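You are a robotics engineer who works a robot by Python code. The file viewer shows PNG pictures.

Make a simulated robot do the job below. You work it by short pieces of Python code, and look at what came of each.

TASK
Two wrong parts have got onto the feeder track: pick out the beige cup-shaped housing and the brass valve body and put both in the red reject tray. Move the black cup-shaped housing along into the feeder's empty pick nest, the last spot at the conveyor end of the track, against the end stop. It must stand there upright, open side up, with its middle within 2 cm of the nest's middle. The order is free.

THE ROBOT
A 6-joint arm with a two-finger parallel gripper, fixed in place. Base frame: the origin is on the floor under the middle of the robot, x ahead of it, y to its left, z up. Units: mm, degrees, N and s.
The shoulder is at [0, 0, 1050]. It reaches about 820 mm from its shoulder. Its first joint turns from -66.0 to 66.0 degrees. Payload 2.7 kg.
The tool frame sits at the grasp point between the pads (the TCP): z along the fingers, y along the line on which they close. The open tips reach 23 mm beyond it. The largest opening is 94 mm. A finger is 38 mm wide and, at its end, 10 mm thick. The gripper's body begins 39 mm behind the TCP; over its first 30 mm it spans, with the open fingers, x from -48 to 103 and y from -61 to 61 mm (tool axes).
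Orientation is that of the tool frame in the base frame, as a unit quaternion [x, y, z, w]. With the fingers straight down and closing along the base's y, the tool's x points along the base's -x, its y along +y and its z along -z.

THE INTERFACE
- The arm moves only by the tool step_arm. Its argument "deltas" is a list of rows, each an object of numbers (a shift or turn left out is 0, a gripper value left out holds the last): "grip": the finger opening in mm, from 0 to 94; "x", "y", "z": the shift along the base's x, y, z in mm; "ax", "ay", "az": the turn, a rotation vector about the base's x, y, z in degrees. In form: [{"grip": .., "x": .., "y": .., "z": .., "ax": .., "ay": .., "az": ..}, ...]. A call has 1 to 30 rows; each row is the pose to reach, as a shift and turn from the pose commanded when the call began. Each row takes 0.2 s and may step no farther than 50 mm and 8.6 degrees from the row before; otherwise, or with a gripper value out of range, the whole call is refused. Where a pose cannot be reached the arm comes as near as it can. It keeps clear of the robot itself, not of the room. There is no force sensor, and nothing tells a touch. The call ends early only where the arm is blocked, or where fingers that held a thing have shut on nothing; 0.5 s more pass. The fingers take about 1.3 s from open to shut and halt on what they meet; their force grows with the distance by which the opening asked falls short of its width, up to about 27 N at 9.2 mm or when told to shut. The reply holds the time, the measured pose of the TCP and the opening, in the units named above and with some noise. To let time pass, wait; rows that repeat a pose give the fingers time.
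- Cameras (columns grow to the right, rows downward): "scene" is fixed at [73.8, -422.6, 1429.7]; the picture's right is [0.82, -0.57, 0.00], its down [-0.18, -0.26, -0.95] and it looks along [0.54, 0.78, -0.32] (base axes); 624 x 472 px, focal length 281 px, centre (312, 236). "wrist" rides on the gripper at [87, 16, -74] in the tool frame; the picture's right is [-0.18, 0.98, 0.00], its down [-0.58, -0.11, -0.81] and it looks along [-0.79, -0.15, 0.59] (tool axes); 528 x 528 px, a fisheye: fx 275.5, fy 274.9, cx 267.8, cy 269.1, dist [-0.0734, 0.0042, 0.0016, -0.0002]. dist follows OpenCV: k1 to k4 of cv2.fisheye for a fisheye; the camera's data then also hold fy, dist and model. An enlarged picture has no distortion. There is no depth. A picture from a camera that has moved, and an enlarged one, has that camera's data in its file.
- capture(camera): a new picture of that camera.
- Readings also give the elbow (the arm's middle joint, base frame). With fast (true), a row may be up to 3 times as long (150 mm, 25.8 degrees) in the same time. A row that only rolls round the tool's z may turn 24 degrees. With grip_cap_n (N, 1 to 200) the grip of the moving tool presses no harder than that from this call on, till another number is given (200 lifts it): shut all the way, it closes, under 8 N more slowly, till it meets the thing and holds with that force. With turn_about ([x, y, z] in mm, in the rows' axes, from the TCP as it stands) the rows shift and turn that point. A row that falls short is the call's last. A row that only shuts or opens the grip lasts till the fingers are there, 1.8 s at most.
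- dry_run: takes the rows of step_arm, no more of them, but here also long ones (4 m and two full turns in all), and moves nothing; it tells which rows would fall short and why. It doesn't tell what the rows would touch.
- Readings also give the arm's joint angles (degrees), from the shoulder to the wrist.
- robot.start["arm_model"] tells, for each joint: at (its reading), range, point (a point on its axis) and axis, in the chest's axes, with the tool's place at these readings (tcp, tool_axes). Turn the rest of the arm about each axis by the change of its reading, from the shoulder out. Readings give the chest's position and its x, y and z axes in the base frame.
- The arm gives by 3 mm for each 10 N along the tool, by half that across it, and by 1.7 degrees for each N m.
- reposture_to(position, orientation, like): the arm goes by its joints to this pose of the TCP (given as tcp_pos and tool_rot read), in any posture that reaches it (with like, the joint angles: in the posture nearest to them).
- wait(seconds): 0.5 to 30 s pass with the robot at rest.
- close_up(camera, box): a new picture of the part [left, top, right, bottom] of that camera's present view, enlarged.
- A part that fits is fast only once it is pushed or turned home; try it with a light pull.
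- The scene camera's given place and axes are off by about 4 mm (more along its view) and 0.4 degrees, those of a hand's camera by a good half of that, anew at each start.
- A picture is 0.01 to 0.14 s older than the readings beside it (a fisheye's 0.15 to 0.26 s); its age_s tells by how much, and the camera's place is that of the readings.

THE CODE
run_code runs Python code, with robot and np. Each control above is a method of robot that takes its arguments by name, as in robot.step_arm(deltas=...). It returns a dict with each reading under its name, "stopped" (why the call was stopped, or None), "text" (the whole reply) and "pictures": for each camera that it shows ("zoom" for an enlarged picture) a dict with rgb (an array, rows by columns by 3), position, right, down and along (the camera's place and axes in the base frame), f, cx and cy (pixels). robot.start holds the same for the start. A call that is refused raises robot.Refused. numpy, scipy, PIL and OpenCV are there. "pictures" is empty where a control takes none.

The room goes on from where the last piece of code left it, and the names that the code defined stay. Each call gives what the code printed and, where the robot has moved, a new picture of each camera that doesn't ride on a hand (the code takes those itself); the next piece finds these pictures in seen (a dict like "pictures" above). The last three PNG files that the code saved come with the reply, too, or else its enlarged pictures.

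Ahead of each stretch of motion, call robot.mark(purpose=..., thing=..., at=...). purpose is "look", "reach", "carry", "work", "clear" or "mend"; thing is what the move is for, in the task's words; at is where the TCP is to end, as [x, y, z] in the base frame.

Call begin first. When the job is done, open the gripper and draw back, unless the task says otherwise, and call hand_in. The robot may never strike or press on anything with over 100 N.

Request:
begin()

```text
The code runs in /workdir/runs/start0.
time_s: 0.0
tcp_pos: [264.2, 331.8, 1160.9]
tool_rot: [0.0, 1.0, 0.0, 0.0]
finger_gap: 94.0
joint angles: [-58.1, 13.2, 0.0, 85.6, 0.0, 81.2, 58.2]
elbow: [52.1, 84.9, 1357.1]
chest position: [0.2, -0.5, 1050.7]
chest axes: [[1.0, -0.0004, 0.0], [0.0004, 1.0, 0.0], [0.0, 0.0, 1.0]]
at 0 s; pictures: scene
```

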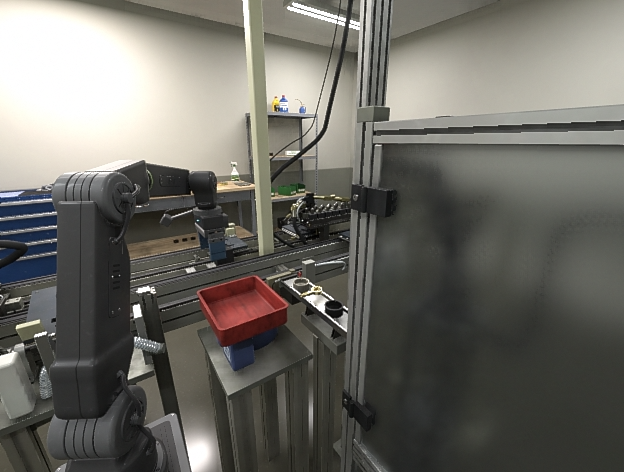

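```python
import json
print({k:v for k,v in robot.start.items() if k not in('pictures',)})
r=robot.close_up(camera='scene',box=[260,250,364,350])
r2=robot.close_up(camera='scene',box=[180,220,390,380])
w=robot.capture(camera='wrist')
from PIL import Image
Image.fromarray(r['pictures']['zoom']['rgb']).save('a.png')
Image.fromarray(r2['pictures']['zoom']['rgb']).save('b.png')
Image.fromarray(w['pictures']['wrist']['rgb']).save('c.png')
for p in (r['pictures']['zoom'],r2['pictures']['zoom'],w['pictures']['wrist'],robot.start['pictures']['scene']):
    print({k:(v if k!='rgb' else v.shape) for k,v in p.items()})
```

```text
{'stopped': None, 'text': 'time_s: 0.0\ntcp_pos: [264.2, 331.8, 1160.9]\ntool_rot: [0.0, 1.0, 0.0, 0.0]\nfinger_gap: 94.0\njoint angles: [-58.1, 13.2, 0.0, 85.6, 0.0, 81.2, 58.2]\nelbow: [52.1, 84.9, 1357.1]\nchest position: [0.2, -0.5, 1050.7]\nchest axes: [[1.0, -0.0004, 0.0], [0.0004, 1.0, 0.0], [0.0, 0.0, 1.0]]', 'time_s': 0.0, 'tcp_pos': [264.2, 331.8, 1160.9], 'tool_rot': [0.0, 1.0, 0.0, 0.0], 'finger_gap': 94.0, 'joint angles': [-58.1, 13.2, 0.0, 85.6, 0.0, 81.2, 58.2], 'elbow': [52.1, 84.9, 1357.1], 'chest position': [0.2, -0.5, 1050.7], 'chest axes': [[1.0, -0.0004, 0.0], [0.0004, 1.0, 0.0], [0.0, 0.0, 1.0]], 'arm_model': {'at': [-58.13, 13.18, 0.0, 85.63, 0.0, 81.19, 58.15], 'range': [[-64.0, 64.0], [-84.0, 118.0], [0.0, 0.0], [2.0, 147.0], [-164.0, 164.0], [-115.0, 115.0], [-172.0, 172.0]], 'point': [[0.0, 0.0, -117.0], [0.0, 0.0, 0.0], [11.6, 18.6, 93.5], [53.0, 85.3, 305.1], [108.7, 174.9, 317.3], [263.6, 331.9, 284.0], [263.6, 331.9, 219.0]], 'axis': [[0.0, 0.0, -1.0], [-0.8492, 0.528, 0.0], [0.0, 0.0, 0.0], [-0.8492, 0.528, 0.0], [0.5218, 0.8392, -0.1532], [-0.8492, 0.528, 0.0], [0.0, 0.0, -1.0]], 'slides': [False, False, False, False, False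, False, False], 'tcp': [263.6, 331.9, 112.0], 'tool_axes': [[-1.0, 0.0004, 0.0], [0.0004, 1.0, 0.0], [0.0, 0.0, -1.0]]}}
{'position': array([  73.8, -422.6, 1429.7]), 'right': array([ 0.8205, -0.5717,  0.    ]), 'down': array([-0.1816, -0.2607, -0.9482]), 'along': array([ 0.542 ,  0.778 , -0.3177]), 'f': 1328.1, 'cx': 312.0, 'cy': -66.1, 'age_s': 0.106, 'rgb': (472, 624, 3)}
{'position': array([  73.8, -422.6, 1429.7]), 'right': array([ 0.8205, -0.5717,  0.    ]), 'down': array([-0.1816, -0.2607, -0.9482]), 'along': array([ 0.542 ,  0.778 , -0.3177]), 'f': 830.1, 'cx': 391.6, 'cy': 47.2, 'age_s': 0.106, 'rgb': (472, 624, 3)}
{'position': array([ 176.7,  348.2, 1235.8]), 'right': array([ 1.869e-01,  9.824e-01, -6.000e-04]), 'down': array([ 0.5808, -0.11  ,  0.8066]), 'along': array([ 0.7923, -0.1511, -0.5911]), 'f': 275.5, 'cx': 267.8, 'cy': 269.1, 'fy': 274.9, 'dist': array([-0.0734,  0.0042,  0.0016, -0.0002]), 'model': 'fisheye', 'age_s': 0.184, 'rgb': (528, 528, 3)}
{'position': array([  73.8, -422.6, 1429.7]), 'right': array([ 0.8205, -0.5717,  0.    ]), 'down': array([-0.1816, -0.2607, -0.9482]), 'along': array([ 0.542 ,  0.778 , -0.3177]), 'f': 281.4, 'cx': 312.0, 'cy': 236.0, 'age_s': 0.106, 'rgb': (472, 624, 3)}
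at 0 s; pictures: a.png, b.png, c.png
```

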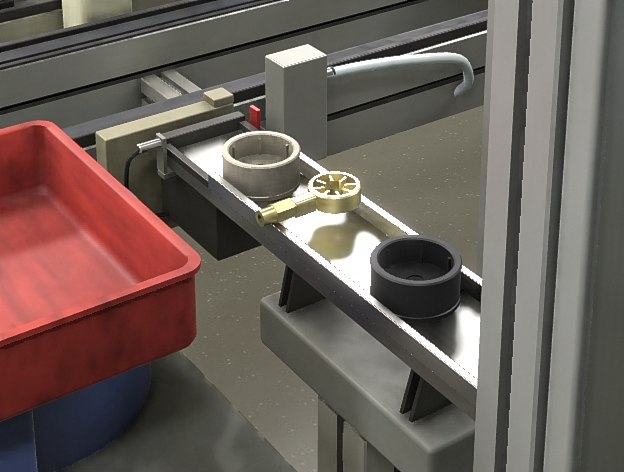

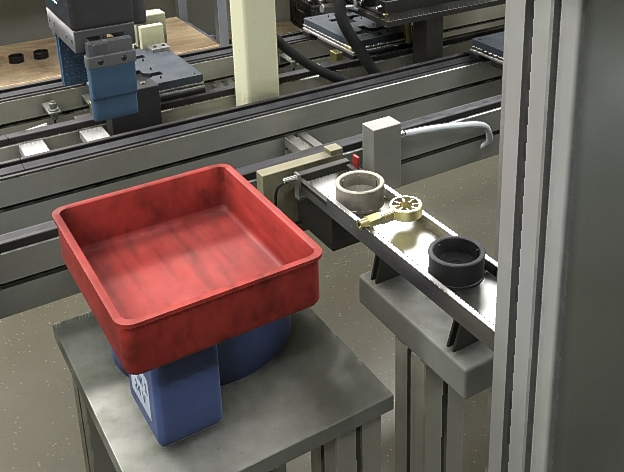

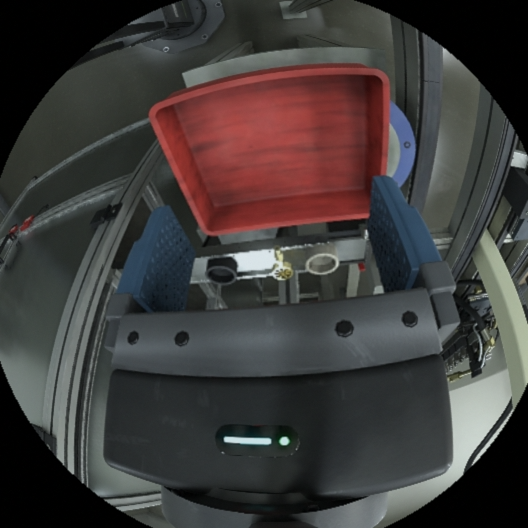

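```python
def zoom(cam,box,fn):
    r=robot.close_up(camera=cam,box=box); p=r['pictures']['zoom']
    Image.fromarray(p['rgb']).save(fn); return p
W1=zoom('wrist',[195,195,375,335],'a.png')
W2=zoom('wrist',[270,220,370,310],'b.png')
S1=zoom('scene',[270,260,338,311],'c.png')
for p in (W1,W2,S1):
    print({k:(v if k!='rgb' else v.shape) for k,v in p.items()})
```

```text
{'position': array([ 176.7,  348.2, 1235.8]), 'right': array([ 1.869e-01,  9.824e-01, -6.000e-04]), 'down': array([ 0.5808, -0.11  ,  0.8066]), 'along': array([ 0.7923, -0.1511, -0.5911]), 'f': 743.6, 'cx': 208.5, 'cy': 276.8, 'age_s': 0.184, 'rgb': (528, 528, 3)}
{'position': array([ 176.7,  348.2, 1235.8]), 'right': array([ 1.869e-01,  9.824e-01, -6.000e-04]), 'down': array([ 0.5808, -0.11  ,  0.8066]), 'along': array([ 0.7923, -0.1511, -0.5911]), 'f': 1350.5, 'cx': -11.1, 'cy': 286.0, 'age_s': 0.184, 'rgb': (528, 528, 3)}
{'position': array([  73.8, -422.6, 1429.7]), 'right': array([ 0.8205, -0.5717,  0.    ]), 'down': array([-0.1816, -0.2607, -0.9482]), 'along': array([ 0.542 ,  0.778 , -0.3177]), 'f': 2582.1, 'cx': 385.4, 'cy': -218.2, 'age_s': 0.106, 'rgb': (472, 624, 3)}
at 0 s; pictures: a.png, b.png, c.png
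```

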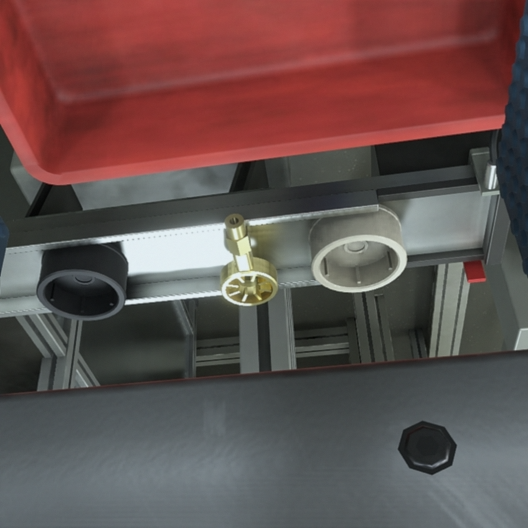

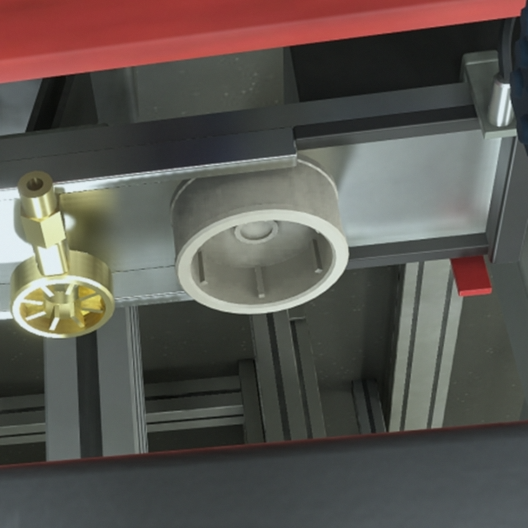

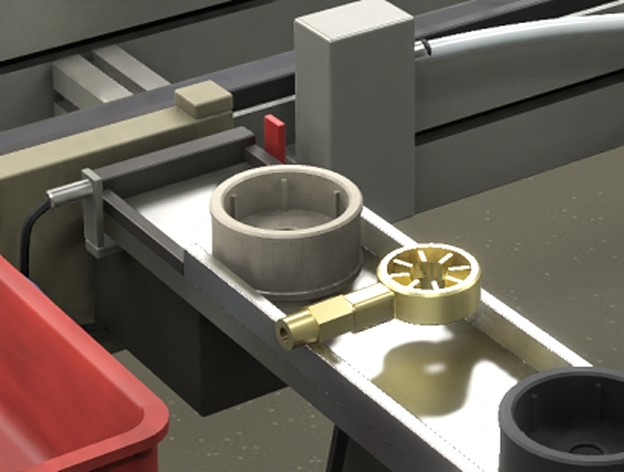

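```python
import cv2
def ray(p,u,v):
    if p.get('model')=='fisheye':
        K=np.array([[p['f'],0,p['cx']],[0,p['fy'],p['cy']],[0,0,1]])
        x,y=cv2.fisheye.undistortPoints(np.array([[[u,v]]],float),K,np.array(p['dist']))[0,0]
    else:
        x=(u-p['cx'])/p['f'];y=(v-p['cy'])/p['f']
    d=p['right']*x+p['down']*y+p['along']
    return np.array(p['position'],float),d/np.linalg.norm(d)
def tri(*obs):
    A=np.zeros((3,3));b=np.zeros(3);R=[ray(*o) for o in obs]
    for o,d in R:
        M=np.eye(3)-np.outer(d,d);A+=M;b+=M@o
    X=np.linalg.solve(A,b)
    return X.round(1),[round(float(np.linalg.norm(np.cross(X-o,d))),1) for o,d in R]
def onz(p,u,v,z):
    o,d=ray(p,u,v);return (o+d*(z-o[2])/d[2]).round(1)
def proj(p,X):
    X=np.atleast_2d(np.array(X,float))-p['position']
    x=X@p['right'];y=X@p['down'];z=X@p['along']
    if p.get('model')=='fisheye':
        r=np.hypot(x,y);th=np.arctan2(r,z);k=p['dist']
        td=th*(1+k[0]*th**2+k[1]*th**4+k[2]*th**6+k[3]*th**8)
        return np.c_[p['cx']+p['f']*td*x/r,p['cy']+p['fy']*td*y/r]
    return np.c_[p['cx']+p['f']*x/z,p['cy']+p['f']*y/z]
S0=r['pictures']['zoom'];Sb=r2['pictures']['zoom'];W0=w['pictures']['wrist']
print('beige top',tri((S1,286.5,199),(W2,262,261.5)))
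print('valve ring top',tri((S1,430,268),(W2,62,306)))
print('valve tip',tri((S1,284,334),(W2,35,184)))
print('black top',tri((S0,416,259),(W1,81.5,294)))
print('red flag top',tri((S1,275,118),(W2,475,292)))
print('tray corners')
print(tri((Sb,320,253),(W0,209,235)))
print(tri((Sb,224,165),(W0,391,221)))
print(tri((Sb,54,211),(W0,387,70)))
print(tri((Sb,123,326),(W0,151,108)))
print('rail end near',tri((S1,189,247),(W2,297,160)))
```

```text
beige top (array([579.3, 372.4, 936.7]), [1.2, 1.2])
valve ring top (array([596.4, 296.4, 934.6]), [1.2, 1.2])
valve tip (array([529.8, 296.7, 928.4]), [1.8, 1.8])
black top (array([580.3, 180.1, 935.8]), [1.2, 1.2])
red flag top (array([625.3, 453.3, 928.2]), [1.5, 1.5])
tray corners
(array([431.8, 214.2, 970.4]), [3.0, 3.0])
(array([446.2, 474.2, 963. ]), [8.6, 8.6])
(array([231.6, 458.2, 966. ]), [0.6, 0.6])
(array([231.1, 213.1, 967.9]), [0.8, 0.8])
rail end near (array([542.2, 387.1, 920.8]), [2.2, 2.2])
at 0 s; pictures: none, as the robot has not moved
```

```python
S2=zoom('scene',[296,276,330,302],'a.png')
S3=zoom('scene',[272,264,312,294],'b.png')
W3=zoom('wrist',[258,238,310,290],'c.png')
for p in (S2,S3,W3):
    print({k:(v if k!='rgb' else v.shape) for k,v in p.items()})
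```

```text
{'position': array([  73.8, -422.6, 1429.7]), 'right': array([ 0.8205, -0.5717,  0.    ]), 'down': array([-0.1816, -0.2607, -0.9482]), 'along': array([ 0.542 ,  0.778 , -0.3177]), 'f': 4502.1, 'cx': 296.0, 'cy': -612.0, 'age_s': 0.106, 'rgb': (472, 624, 3)}
{'position': array([  73.8, -422.6, 1429.7]), 'right': array([ 0.8205, -0.5717,  0.    ]), 'down': array([-0.1816, -0.2607, -0.9482]), 'along': array([ 0.542 ,  0.778 , -0.3177]), 'f': 4389.6, 'cx': 624.0, 'cy': -434.8, 'age_s': 0.106, 'rgb': (472, 624, 3)}
{'position': array([ 176.7,  348.2, 1235.8]), 'right': array([ 1.869e-01,  9.824e-01, -6.000e-04]), 'down': array([ 0.5808, -0.11  ,  0.8066]), 'along': array([ 0.7923, -0.1511, -0.5911]), 'f': 1969.7, 'cx': 146.3, 'cy': 301.2, 'age_s': 0.184, 'rgb': (528, 528, 3)}
at 0 s; pictures: a.png, b.png, c.png
```

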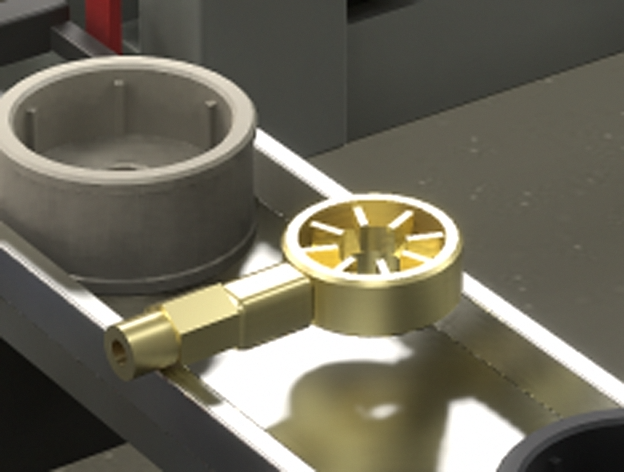

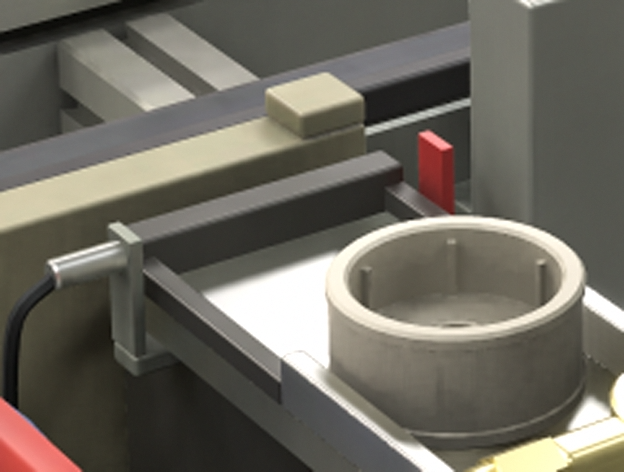

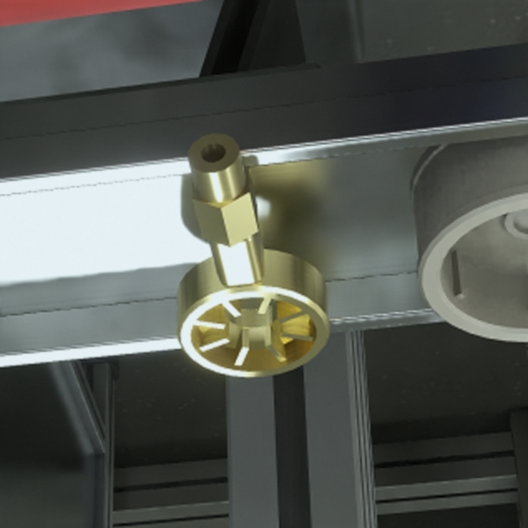

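```python
G=zoom('scene',[140,165,270,275],'a.png')
W4=zoom('wrist',[335,215,425,305],'b.png')
S4=zoom('scene',[310,290,358,326],'c.png')
for p in (G,W4,S4):
    print({k:(v if k!='rgb' else v.shape) for k,v in p.items()})
```

```text
{'position': array([  73.8, -422.6, 1429.7]), 'right': array([ 0.8205, -0.5717,  0.    ]), 'down': array([-0.1816, -0.2607, -0.9482]), 'along': array([ 0.542 ,  0.778 , -0.3177]), 'f': 1207.4, 'cx': 771.1, 'cy': 304.7, 'age_s': 0.106, 'rgb': (472, 624, 3)}
{'position': array([ 176.7,  348.2, 1235.8]), 'right': array([ 1.869e-01,  9.824e-01, -6.000e-04]), 'down': array([ 0.5808, -0.11  ,  0.8066]), 'along': array([ 0.7923, -0.1511, -0.5911]), 'f': 1241.3, 'cx': -310.9, 'cy': 313.7, 'age_s': 0.184, 'rgb': (528, 528, 3)}
{'position': array([  73.8, -422.6, 1429.7]), 'right': array([ 0.8205, -0.5717,  0.    ]), 'down': array([-0.1816, -0.2607, -0.9482]), 'along': array([ 0.542 ,  0.778 , -0.3177]), 'f': 3658.0, 'cx': 26.0, 'cy': -700.0, 'age_s': 0.106, 'rgb': (472, 624, 3)}
at 0 s; pictures: a.png, b.png, c.png
```

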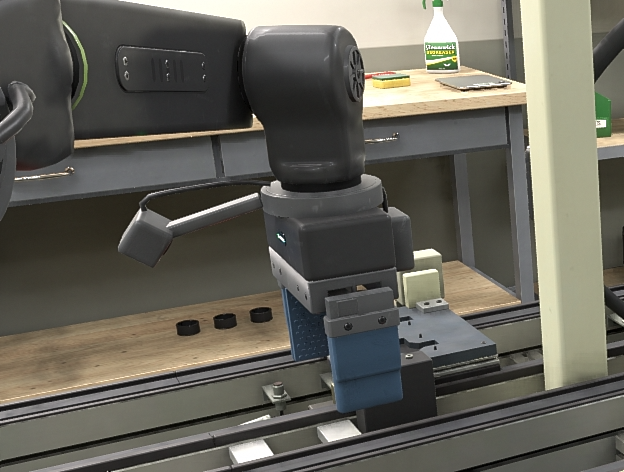

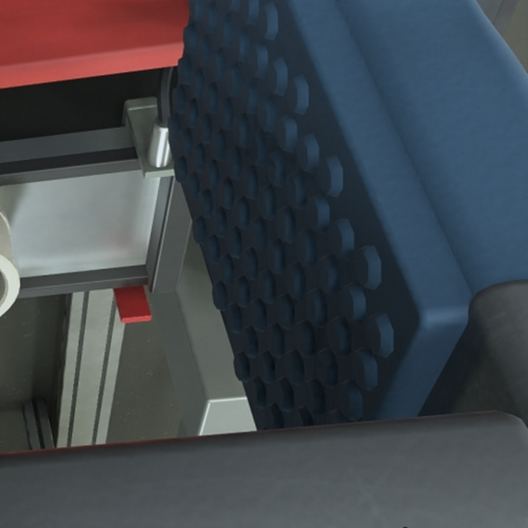

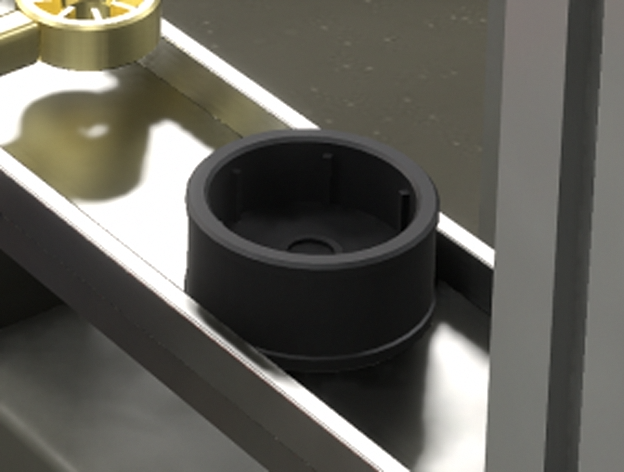

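```python
print('post front top',tri((S1,329,40),(W4,209,400)))
print('end stop far top inner corner',tri((S3,402,163),(W4,155,291)))
print('end stop far top outer corner',tri((S3,382,151),(W4,177,289)))
print('sensor bracket top near -y',tri((S3,130,243),(W4,146,177)))
print('far nest rail top at stop inner',tri((S3,386,187),(W4,147,276)))
print('far floor corner',tri((S3,386,211),(W4,146,263)))
print('valve tip',tri((S2,119,353),(W3,213,152)))
print('valve ring',tri((S2,373,236),(W3,255,331)))
print('black',tri((S4,313,197),(W1,81.5,294)))
# guard post
for z in (800,900,1000): print(onz(S0,480,400,z))
from scipy.spatial.transform import Rotation as Rot
R0=Rot.from_quat([0,1,0,0])
def ori(psi,th):
    return Rot.from_euler('z',psi,degrees=True)*Rot.from_euler('y',-th,degrees=True)*R0
print(ori(36,30).as_matrix().round(2))
cur_p=np.array(robot.start['tcp_pos']);cur_R=R0
def row(p,R,grip=None):
    d=np.array(p)-cur_p;a=(R*cur_R.inv()).as_rotvec(degrees=True)
    o=dict(x=float(d[0]),y=float(d[1]),z=float(d[2]),ax=float(a[0]),ay=float(a[1]),az=float(a[2]))
    if grip is not None:o['grip']=float(grip)
    return o
for p,psi,th in [((580,425,952),36,30),((580,425,952),36,26),((580,425,952),20,32),((580,425,952),0,38),((580,372,945),0,25),((580,372,945),20,22),((596,296,940),0,15)]:
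    print(p,psi,th,robot.dry_run(deltas=[row(p,ori(psi,th))])['text'])
```

```text
post front top (array([676.2, 486.7, 940.5]), [1.6, 1.6])
end stop far top inner corner (array([620.5, 462.6, 918.3]), [1.5, 1.5])
end stop far top outer corner (array([619.8, 471.3, 918.7]), [1.7, 1.7])
sensor bracket top near -y (array([532.9, 447.8, 928.3]), [2.7, 2.7])
far nest rail top at stop inner (array([613.5, 459.4, 914.9]), [1.7, 1.7])
far floor corner (array([614.2, 460.6, 907.4]), [1.8, 1.8])
valve tip (array([529.7, 296.6, 928.1]), [2.0, 2.0])
valve ring (array([596.6, 296.9, 934.4]), [1.4, 1.4])
black (array([580.4, 180. , 935.5]), [1.4, 1.4])
[637.3 172.  800. ]
[547.8  77.6 900. ]
[ 458.3  -16.9 1000. ]
[[-0.7  -0.59  0.4 ]
 [-0.51  0.81  0.29]
 [-0.5   0.   -0.87]]
(580, 425, 952) 36 30 every row is in reach
(580, 425, 952) 36 26 every row is in reach
(580, 425, 952) 20 32 every row is in reach
(580, 425, 952) 0 38 every row is in reach
(580, 372, 945) 0 25 every row is in reach
(580, 372, 945) 20 22 every row is in reach
(596, 296, 940) 0 15 every row is in reach
at 0 s; pictures: scene
```

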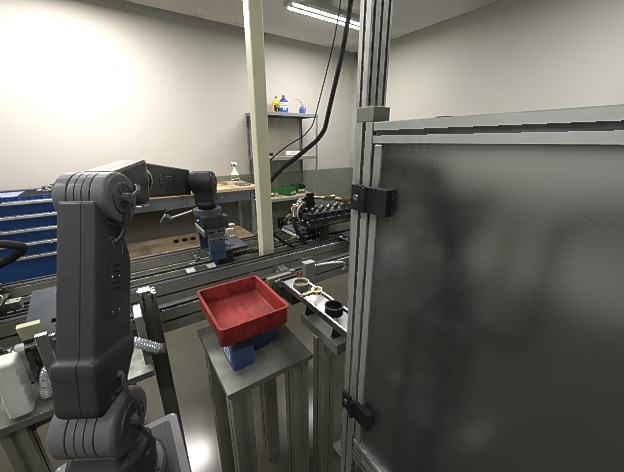

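```python
print('lower hinge',tri((robot.start['pictures']['scene'],357,410),(W0,107,213)))
print('upper hinge',tri((robot.start['pictures']['scene'],362,200),(W0,45,437)))
SC=robot.start['pictures']['scene']
print('yellow post',tri((SC,266,252),(W0,482,236)))
am=robot.start['arm_model']
def fk(q):
    T=np.eye(4);pts=[]
    for i in range(7):
        ax=np.array(am['axis'][i]);pt=np.array(am['point'][i])
        pts.append((T@np.r_[pt,1])[:3]+[0,0,1050])
        if np.linalg.norm(ax)<.5: continue
        R=Rot.from_rotvec(ax/np.linalg.norm(ax)*np.radians(q[i]-am['at'][i])).as_matrix()
        M=np.eye(4);M[:3,:3]=R;M[:3,3]=pt-R@pt;T=T@M
    return (T@np.r_[am['tcp'],1])[:3]+[0,0,1050],Rot.from_matrix(T[:3,:3]@np.array(am['tool_axes']).T),pts
from scipy.optimize import least_squares
def ik(p,R,q0=None):
    q0=np.array(am['at']) if q0 is None else q0
    def f(q):
        a,b,_=fk(q);return np.r_[a-p,(b*R.inv()).as_rotvec()*300,q[2]]
    s=least_squares(f,q0);return s.x.round(1),round(float(np.linalg.norm(s.fun)),1)
for p,psi,th in [((580,428,950),36,30),((580,428,950),36,26),((580,428,950),20,32),((580,428,950),0,38),((580,372,945),0,25),((580,372,945),20,22),((580,372,945),30,22),((596,296,940),0,15),((580,180,950),20,30)]:
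    q,e=ik(np.array(p),ori(psi,th));pts=fk(q)[2]
    print(p,psi,th,q,e,'elbow',pts[3].round(),'wrist',pts[5].round(),np.linalg.norm(pts[5]-[0,0,1050]).round(),'cam',(p+ori(psi,th).apply([92,16,-78])).round())
W5=zoom('wrist',[140,50,410,250],'a.png')
W6=zoom('wrist',[10,130,210,330],'b.png')
```

```text
lower hinge (array([447.2, -72.5, 827. ]), [0.5, 0.5])
upper hinge (array([ 440.9,  -57.1, 1323.1]), [5.3, 5.3])
yellow post (array([641.9, 818.5, 878.4]), [15.0, 15.0])
(580, 428, 950) 36 30 [-40.9  71.5   0.   28.6  -3.2  50.    6.3] 0.0 elbow [ 236.  205. 1125.] wrist [ 510.  378. 1099.] 637.0 cam [475. 371. 972.]
(580, 428, 950) 36 26 [-40.8  80.1   0.   10.5  -2.4  63.3   5.4] 2.8 elbow [ 242.  209. 1077.] wrist [ 517.  382. 1104.] 645.0 cam [476. 372. 980.]
(580, 428, 950) 20 32 [-43.   70.6  -0.   32.8 -16.2  47.8  30.8] 0.0 elbow [ 228.  212. 1130.] wrist [ 494.  397. 1096.] 636.0 cam [462. 402. 967.]
(580, 428, 950) 0 38 [-45.7  72.9  -0.   32.5 -34.3  51.4  62. ] 0.0 elbow [ 219.  225. 1117.] wrist [ 474.  428. 1086.] 640.0 cam [459. 444. 955.]
(580, 372, 945) 0 25 [-40.4  68.    0.   37.6 -19.2  56.5  48.6] 0.0 elbow [ 234.  199. 1144.] wrist [ 508.  372. 1100.] 631.0 cam [464. 388. 977.]
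(580, 372, 945) 20 22 [-38.4  67.   -0.   37.2  -8.3  55.1  21.9] 0.0 elbow [ 239.  190. 1149.] wrist [ 519.  350. 1105.] 629.0 cam [467. 348. 983.]
(580, 372, 945) 30 22 [-37.4  66.5  -0.   37.5  -3.4  54.2   8.9] 0.0 elbow [ 242.  185. 1152.] wrist [ 524.  340. 1104.] 627.0 cam [473. 329. 983.]
(596, 296, 940) 0 15 [-32.6  66.7   0.   37.6  -9.   63.3  35.8] 0.0 elbow [ 257.  164. 1151.] wrist [ 552.  296. 1106.] 628.0 cam [487. 312. 992.]
(580, 180, 950) 20 30 [-22.1  43.8   0.   82.   -2.6  24.2   4.2] 0.0 elbow [ 224.   91. 1261.] wrist [ 499.  150. 1099.] 524.0 cam [463. 154. 972.]
at 0 s; pictures: a.png, b.png
```

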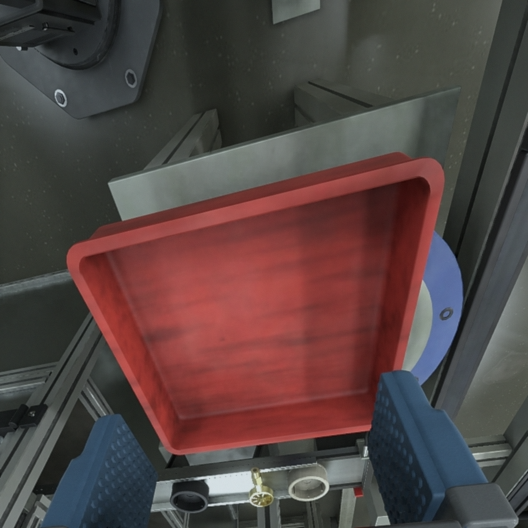

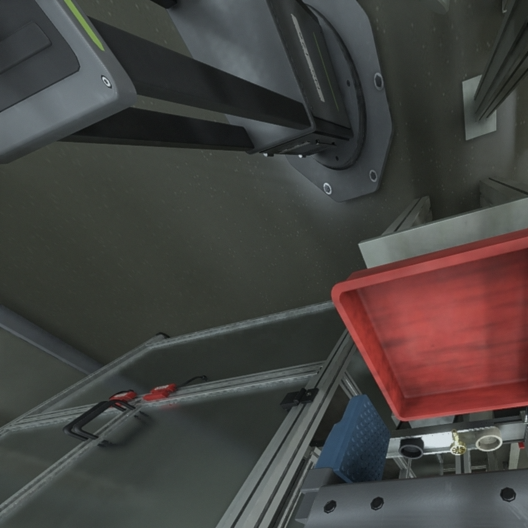

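```python
print('rim far edge',onz(W1,70,184,968),onz(W1,490,129,968))
print('scene rim far edge',onz(S0,199,259,968),onz(S0,55,125,968))
T1=zoom('scene',[192,268,296,350],'a.png')
print({k:(v if k!='rgb' else v.shape) for k,v in T1.items() if k in('f','cx','cy')})
from PIL import ImageDraw
def circ(c,r,n=60):
    t=np.linspace(0,2*np.pi,n);return np.c_[c[0]+r*np.cos(t),c[1]+r*np.sin(t),np.full(n,c[2])]
def overlay(p,curves,fn,s=2):
    im=Image.fromarray(p['rgb']);im=im.resize((im.width*s,im.height*s),Image.BICUBIC);d=ImageDraw.Draw(im)
    for c in curves:
        uv=proj(p,c)*s;d.line([tuple(x) for x in uv],fill=(0,255,0),width=1)
    im.save(fn)
def rect(x0,x1,y0,y1,z):
    P=np.array([[x0,y0,z],[x1,y0,z],[x1,y1,z],[x0,y1,z],[x0,y0,z]],float)
    return np.vstack([np.linspace(P[i],P[i+1],12) for i in range(4)])
cs=[rect(228,436,208,465,968),rect(243,421,223,450,912)]
overlay(T1,cs,'a.png');overlay(W5,cs,'b.png')
overlay(S0,[circ((579.3,372.4,936.3),31),circ((579.3,372.4,907),31),circ((580.4,180,935.6),31),circ((580.4,180,907),31),circ((596.5,296.7,934.5),20),rect(546,614,394,460.5,907)],'c.png')
```

```text
rim far edge [441.9 224.2 968. ] [443.1 434.7 968. ]
scene rim far edge [433. 218. 968.] [436.8 442.7 968. ]
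{'f': 1619.7, 'cx': 703.4, 'cy': -184.2}
at 0 s; pictures: a.png, b.png, c.png
```

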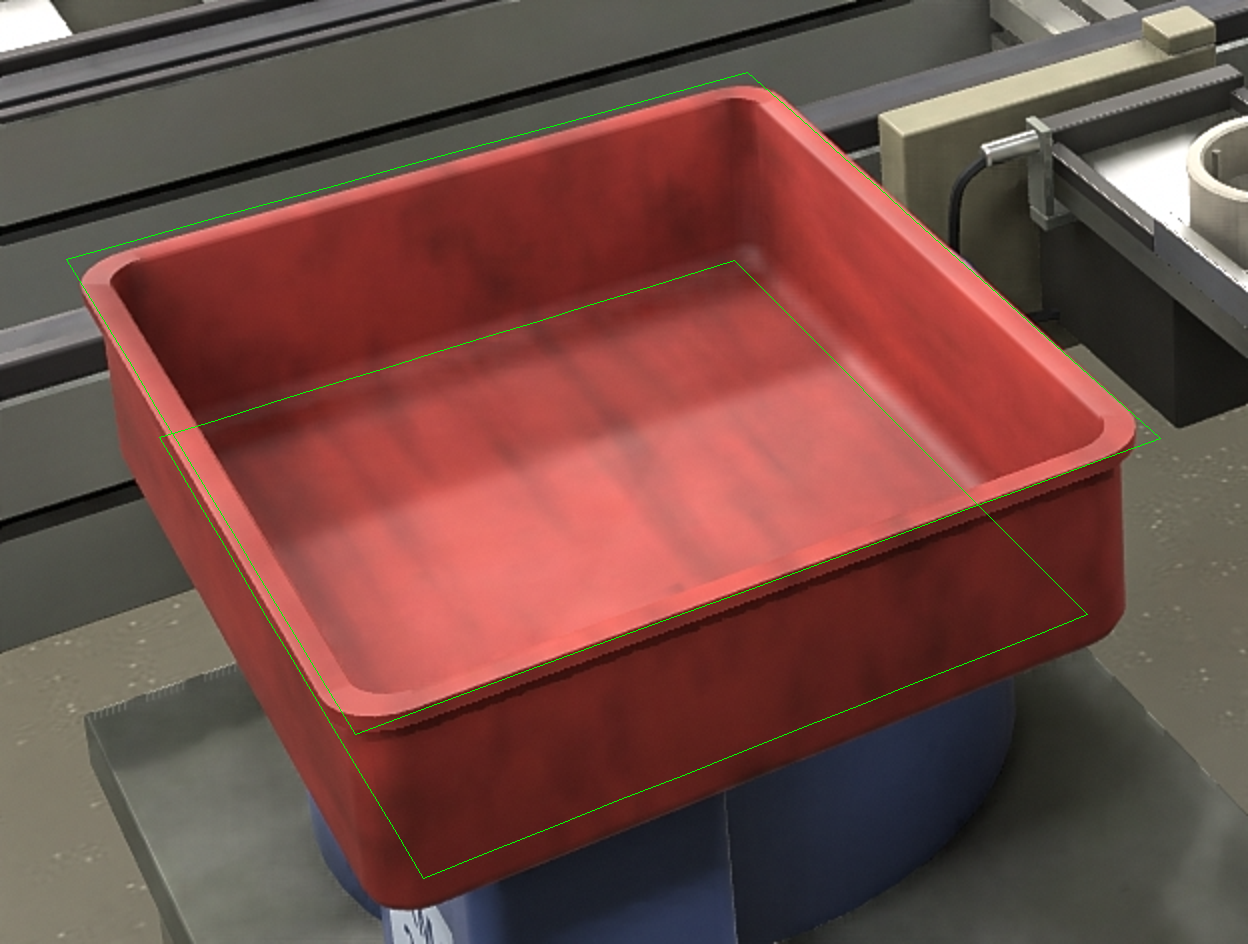

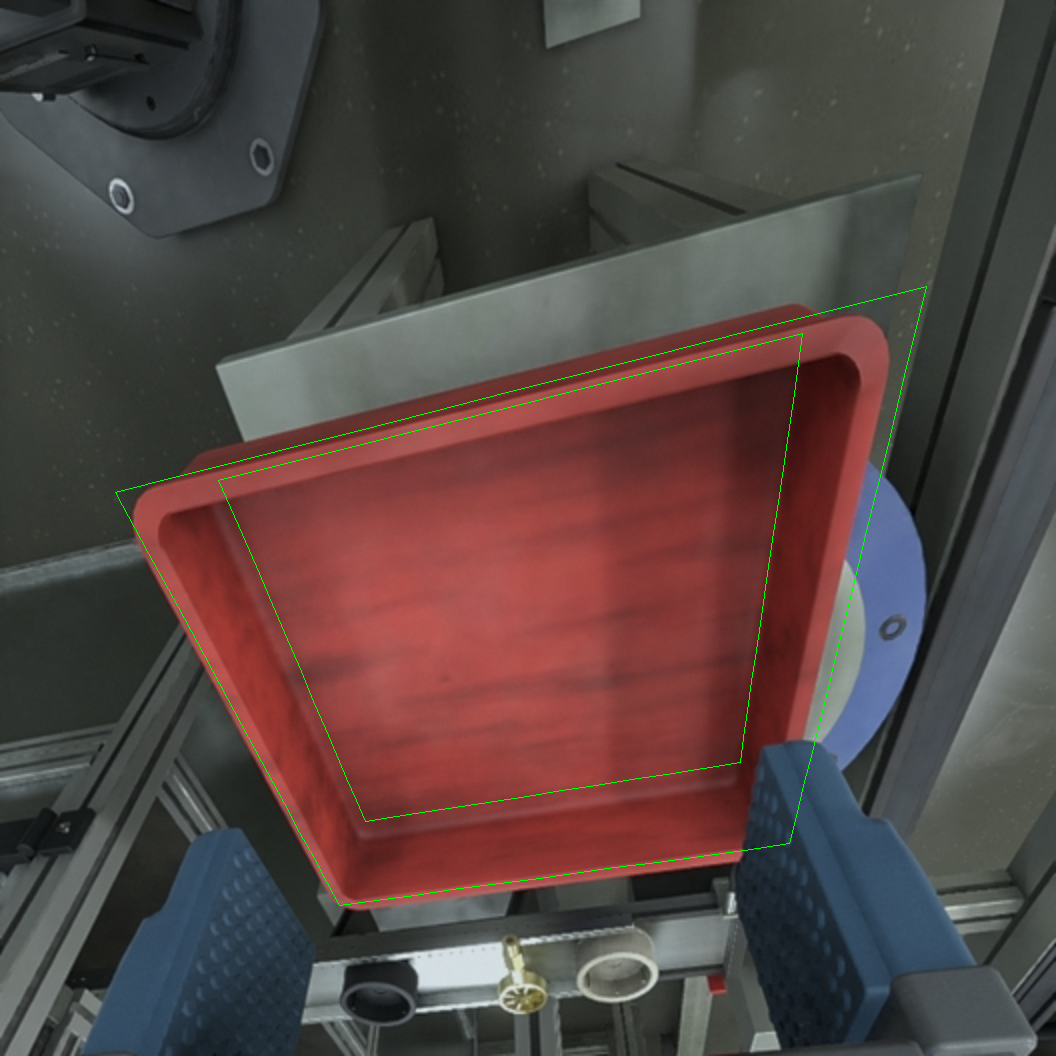

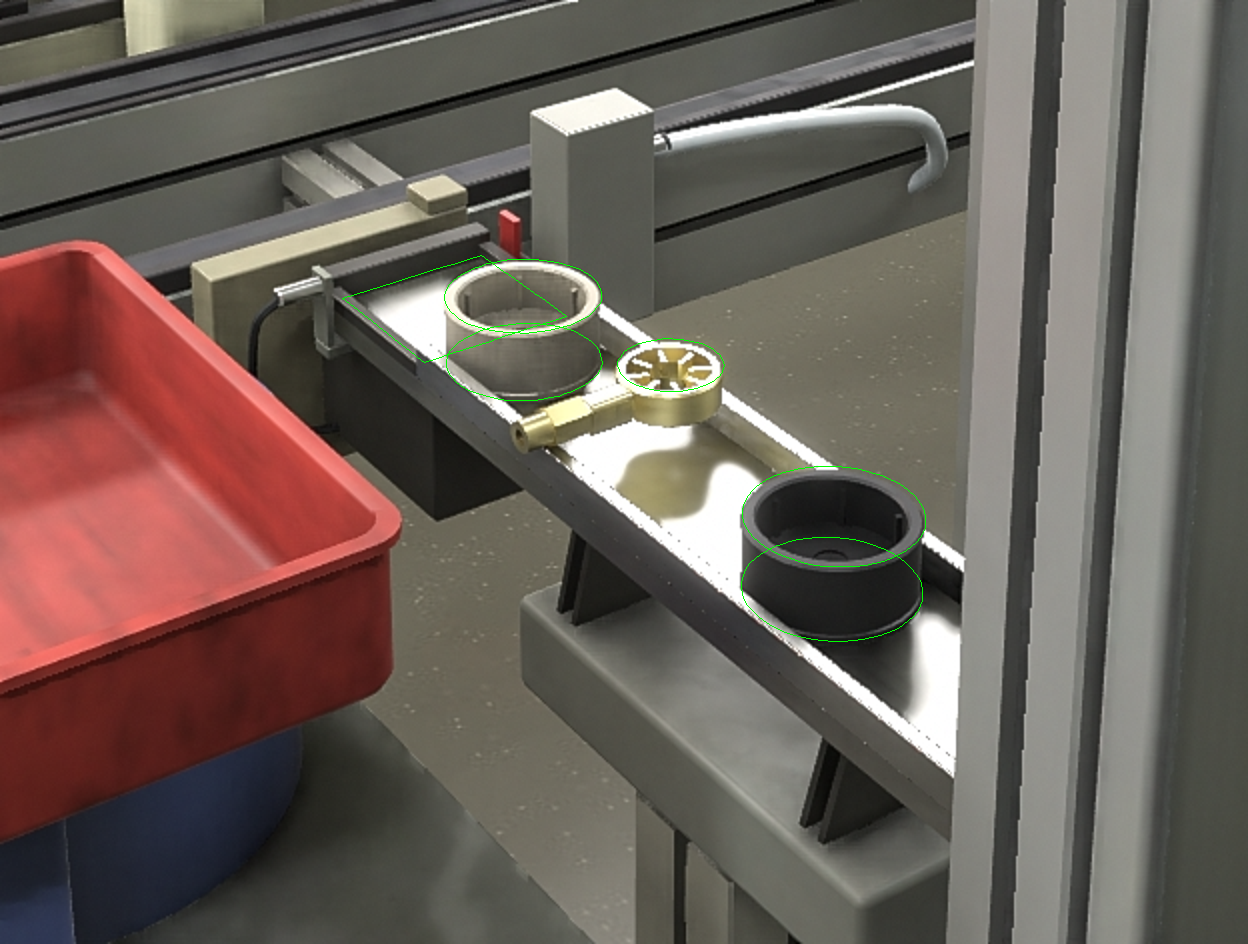

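```python
from scipy.interpolate import BSpline
cur_p=np.array([263.9,331.6,1161.6]);cur_a=np.array([0.,0.]);cur_g=94.;cur_R=R0
def plan(way,n):
    # way: control points (x,y,z,psi,th,grip); smooth B-spline with ease in/out
    C=np.array([np.r_[cur_p,cur_a,cur_g]]+[list(x) for x in way],float)
    k=min(2,len(C)-1);t=np.r_[np.zeros(k),np.linspace(0,1,len(C)-k+1),np.ones(k)]
    P=BSpline(t,C,k)(np.linspace(0,1,600))
    ds=np.sqrt((np.diff(P[:,:3],axis=0)**2).sum(1)+(4*np.diff(P[:,3:5],axis=0)**2).sum(1))
    s=np.r_[0,np.cumsum(ds)];u=np.linspace(0,1,n+1)[1:];e=(1-np.cos(np.pi*u))/2
    return np.array([np.interp(e*s[-1],s,P[:,j]) for j in range(6)]).T
def go(way,n,**kw):
    global cur_p,cur_a,cur_g,cur_R,last
    Q=plan(way,n)
    chg=abs(Q[:,5]-cur_g).max()>.01
    rows=[row(q[:3],ori(q[3],q[4]),q[5] if chg else None) for q in Q]
    d=robot.dry_run(deltas=rows)['text']
    if 'every row is in reach' not in d: print('DRY',d);return None
    last=robot.step_arm(deltas=rows,**kw)
    cur_p=Q[-1,:3].copy();cur_a=Q[-1,3:5].copy();cur_g=Q[-1,5];cur_R=ori(*cur_a)
    rep(last);return last
def rep(r):
    print('t',r['time_s'],'stopped',r['stopped'],'tcp',r['tcp_pos'],'err',(np.array(r['tcp_pos'])-cur_p).round(1),'rot err',(Rot.from_quat(r['tool_rot'])*cur_R.inv()).as_rotvec(degrees=True).round(1),'gap',r['finger_gap'],r['joint angles'])
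def grip(g,**kw):
    global cur_g,last
    last=robot.step_arm(deltas=[{'grip':g}],**kw);cur_g=g;rep(last);return last
def cap(fn=None):
    p=robot.capture(camera='wrist')['pictures']['wrist']
    if fn: Image.fromarray(p['rgb']).save(fn)
    return p
robot.mark(purpose='reach',thing='beige cup-shaped housing',at=[579,372,942])
go([(500,352,1110,20,16,82),(568,367,992,25,22,82)],13)
A0=cap()
cs=[circ((579.3,372.4,936.3),31),circ((579.3,372.4,907),31),circ((580.4,180,935.6),31),circ((580.4,180,907),31),circ((596.5,296.7,934.5),20),rect(546,614,394,460.5,907),rect(231,441,208,458,969)]
overlay(A0,cs,'a.png')
G=zoom('scene',[220,225,360,335],'b.png')
```

```text
t 3.0 stopped None tcp [567.1, 367.8, 992.6] err [-0.9  0.8  0.6] rot err [-0.   0.2 -0.3] gap 84.0 [-38.4, 59.6, 0.0, 42.7, -6.0, 56.4, 15.9]
at 3 s; pictures: scene, a.png, b.png
```

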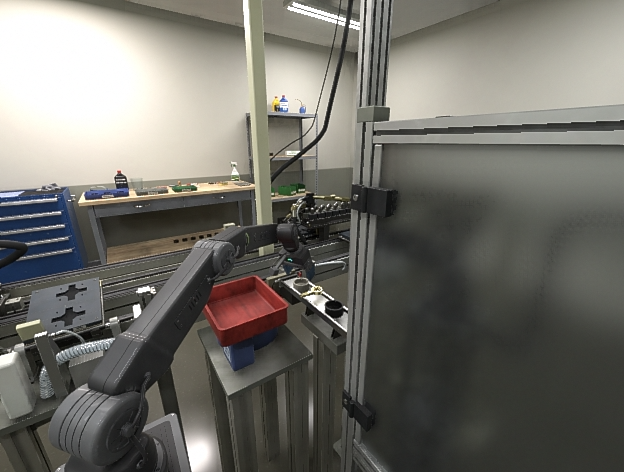

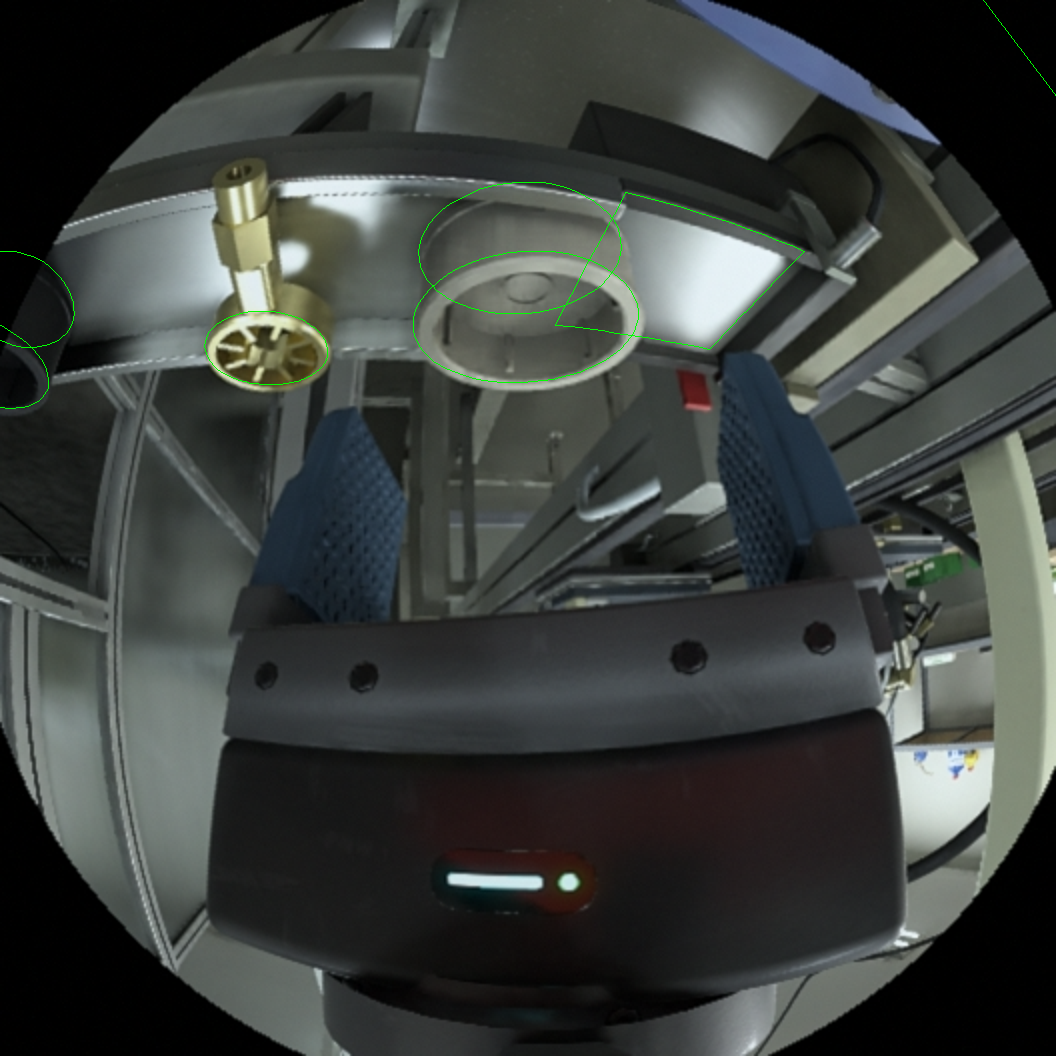

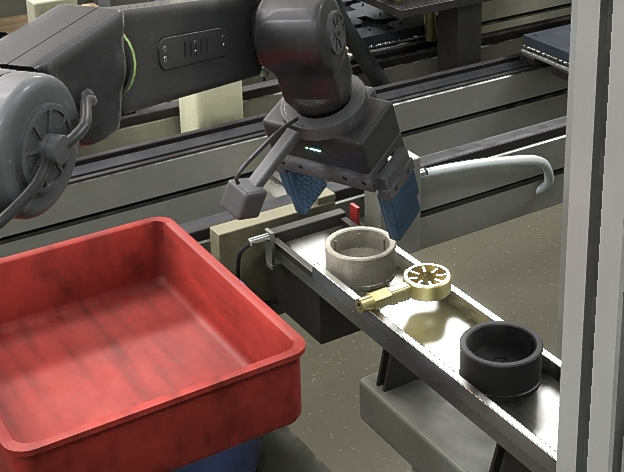

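```python
A1=zoom('wrist',[195,75,335,215],'a.png')
A2=zoom('wrist',[290,65,450,225],'b.png')
A3=zoom('wrist',[65,70,195,200],'c.png')
for p in (A0,A1,A2,A3):
    print({k:(v if k!='rgb' else v.shape) for k,v in p.items()})
```

```text
{'position': array([ 461.8,  336.8, 1028.2]), 'right': array([-0.258 ,  0.9636,  0.0706]), 'down': array([ 0.2603, -0.0011,  0.9655]), 'along': array([ 0.9304,  0.2675, -0.2506]), 'f': 275.5, 'cx': 267.8, 'cy': 269.1, 'fy': 274.9, 'dist': array([-0.0734,  0.0042,  0.0016, -0.0002]), 'model': 'fisheye', 'age_s': 0.174, 'rgb': (528, 528, 3)}
{'position': array([ 461.8,  336.8, 1028.2]), 'right': array([-0.258 ,  0.9636,  0.0706]), 'down': array([ 0.2603, -0.0011,  0.9655]), 'along': array([ 0.9304,  0.2675, -0.2506]), 'f': 711.6, 'cx': 274.3, 'cy': 670.0, 'age_s': 0.174, 'rgb': (528, 528, 3)}
{'position': array([ 461.8,  336.8, 1028.2]), 'right': array([-0.258 ,  0.9636,  0.0706]), 'down': array([ 0.2603, -0.0011,  0.9655]), 'along': array([ 0.9304,  0.2675, -0.2506]), 'f': 430.1, 'cx': -19.9, 'cy': 597.7, 'age_s': 0.174, 'rgb': (528, 528, 3)}
{'position': array([ 461.8,  336.8, 1028.2]), 'right': array([-0.258 ,  0.9636,  0.0706]), 'down': array([ 0.2603, -0.0011,  0.9655]), 'along': array([ 0.9304,  0.2675, -0.2506]), 'f': 281.1, 'cx': 602.6, 'cy': 602.6, 'age_s': 0.174, 'rgb': (528, 528, 3)}
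at 3 s; pictures: a.png, b.png, c.png
```

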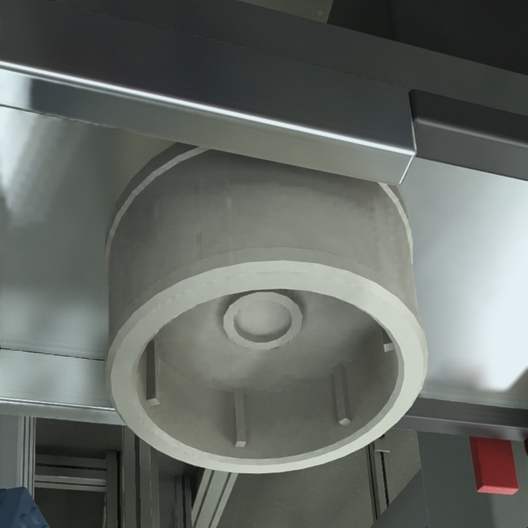

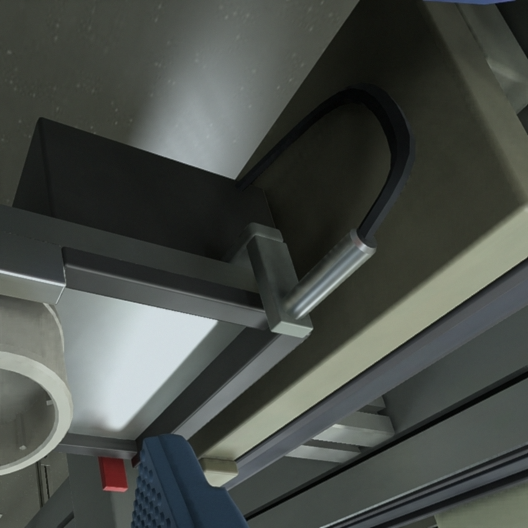

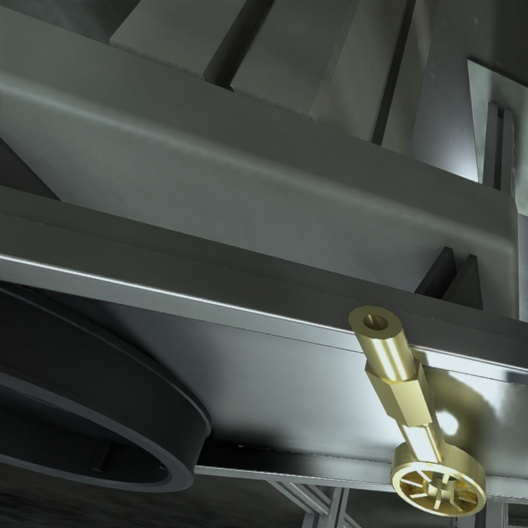

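```python
from scipy.ndimage import map_coordinates,gaussian_filter
def edgepts(p,c,r,sign,rng=8,n=48):
    g=gaussian_filter(p['rgb'].astype(float).mean(2),1);uv=proj(p,circ(c,r,n)[:-1]);uo=proj(p,circ(c,r+1,n)[:-1]);out=[]
    for a,b in zip(uv,uo):
        d=(b-a)/np.linalg.norm(b-a);t=np.arange(-rng,rng,.25);P=a+t[:,None]*d
        if P.min()<2 or P[:,0].max()>g.shape[1]-3 or P[:,1].max()>g.shape[0]-3: continue
        v=np.gradient(map_coordinates(g,[P[:,1]-.5,P[:,0]-.5],order=1))*sign;i=v.argmax()
        if 0<i<len(t)-1: out.append(P[i])
    return np.array(out)
def fitz(p,E,z):
    X=np.array([onz(p,u,v,z) for u,v in E])[:,:2]
    s=least_squares(lambda a:np.linalg.norm(X-a[:2],axis=1)-a[2],np.r_[X.mean(0),25],loss='cauchy',f_scale=.3)
    return s.x.round(2),np.median(abs(s.fun)).round(2)
EA=edgepts(A1,(580.5,374,936.5),25.5,1,10);EW=edgepts(W2,(580,372.5,937),25.5,1,6);ES=edgepts(S1,(579.3,372.4,935.5),25.5,1,5)
for z in (934,935,936,937,938,939):
    print(z,fitz(A1,EA,z),fitz(W2,EW,z),fitz(S1,ES,z))
print('valve tip',tri((S2,119,353),(A3,375,322)),tri((W3,213,152),(A3,375,322)))
print('valve ring',tri((S2,373,236),(A3,441,494)),tri((W3,255,331),(A3,441,494)))
print('flag',tri((S3,439,151),(A1,478,487)))
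print('nest floor edge at stop',onz(A2,219,321,907.5),onz(A2,137,438,907.5))
print('rail end inner top',onz(A1,401,184,921),onz(A2,57,304,921))
```

```text
934 (array([585.33, 375.43,  27.14]), np.float64(0.07)) (array([586.5 , 372.59,  25.92]), np.float64(0.11)) (array([579.48, 373.73,  25.43]), np.float64(0.18))
935 (array([584.  , 375.01,  26.85]), np.float64(0.06)) (array([585.15, 372.51,  25.84]), np.float64(0.11)) (array([578.42, 372.14,  25.41]), np.float64(0.21))
936 (array([582.71, 374.62,  26.57]), np.float64(0.08)) (array([583.76, 372.43,  25.75]), np.float64(0.11)) (array([577.43, 370.52,  25.33]), np.float64(0.17))
937 (array([581.4 , 374.2 ,  26.27]), np.float64(0.07)) (array([582.43, 372.36,  25.67]), np.float64(0.11)) (array([576.42, 368.94,  25.3 ]), np.float64(0.19))
938 (array([580.08, 373.78,  25.98]), np.float64(0.08)) (array([581.06, 372.27,  25.57]), np.float64(0.1)) (array([575.38, 367.3 ,  25.24]), np.float64(0.18))
939 (array([578.78, 373.38,  25.7 ]), np.float64(0.07)) (array([579.72, 372.18,  25.49]), np.float64(0.12)) (array([574.36, 365.72,  25.19]), np.float64(0.2))
valve tip (array([529.9, 296.7, 927.2]), [1.5, 1.5]) (array([529.6, 297.2, 930.5]), [0.3, 0.3])
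valve ring (array([596.7, 296.9, 934.6]), [1.6, 1.6]) (array([597. , 297.2, 936.2]), [0.2, 0.2])
flag (array([621.4, 446.5, 929. ]), [2.3, 2.3])
nest floor edge at stop [551.6 453.3 907.5] [614.8 465.  907.5]
rail end inner top [546.2 389.3 921. ] [546.2 389.4 921. ]
at 3 s; pictures: none, as the robot has not moved
```

```python
robot.mark(purpose='reach',thing='beige cup-shaped housing',at=[579.5,373.3,946])
go([(579.5,373.2,972,23,22,78),(579.8,373.2,946,22,22,78)],7)
if last['stopped'] is None and np.linalg.norm(np.array(last['tcp_pos'])-cur_p)<3:
    grip(0,grip_cap_n=18)
B0=cap('a.png')
G=zoom('scene',[250,245,350,320],'b.png')
```

```text
t 4.8 stopped None tcp [580.1, 373.7, 946.8] err [0.3 0.5 0.8] rot err [ 0.1 -0.1  0.1] gap 77.8 [-38.3, 67.1, 0.0, 36.7, -7.2, 55.2, 19.2]
t 6.0 stopped None tcp [580.0, 373.7, 946.6] err [0.2 0.5 0.6] rot err [ 0.2 -0.1  0.1] gap 61.6 [-38.3, 67.1, 0.0, 36.7, -7.3, 55.2, 19.2]
at 6 s; pictures: scene, a.png, b.png
```

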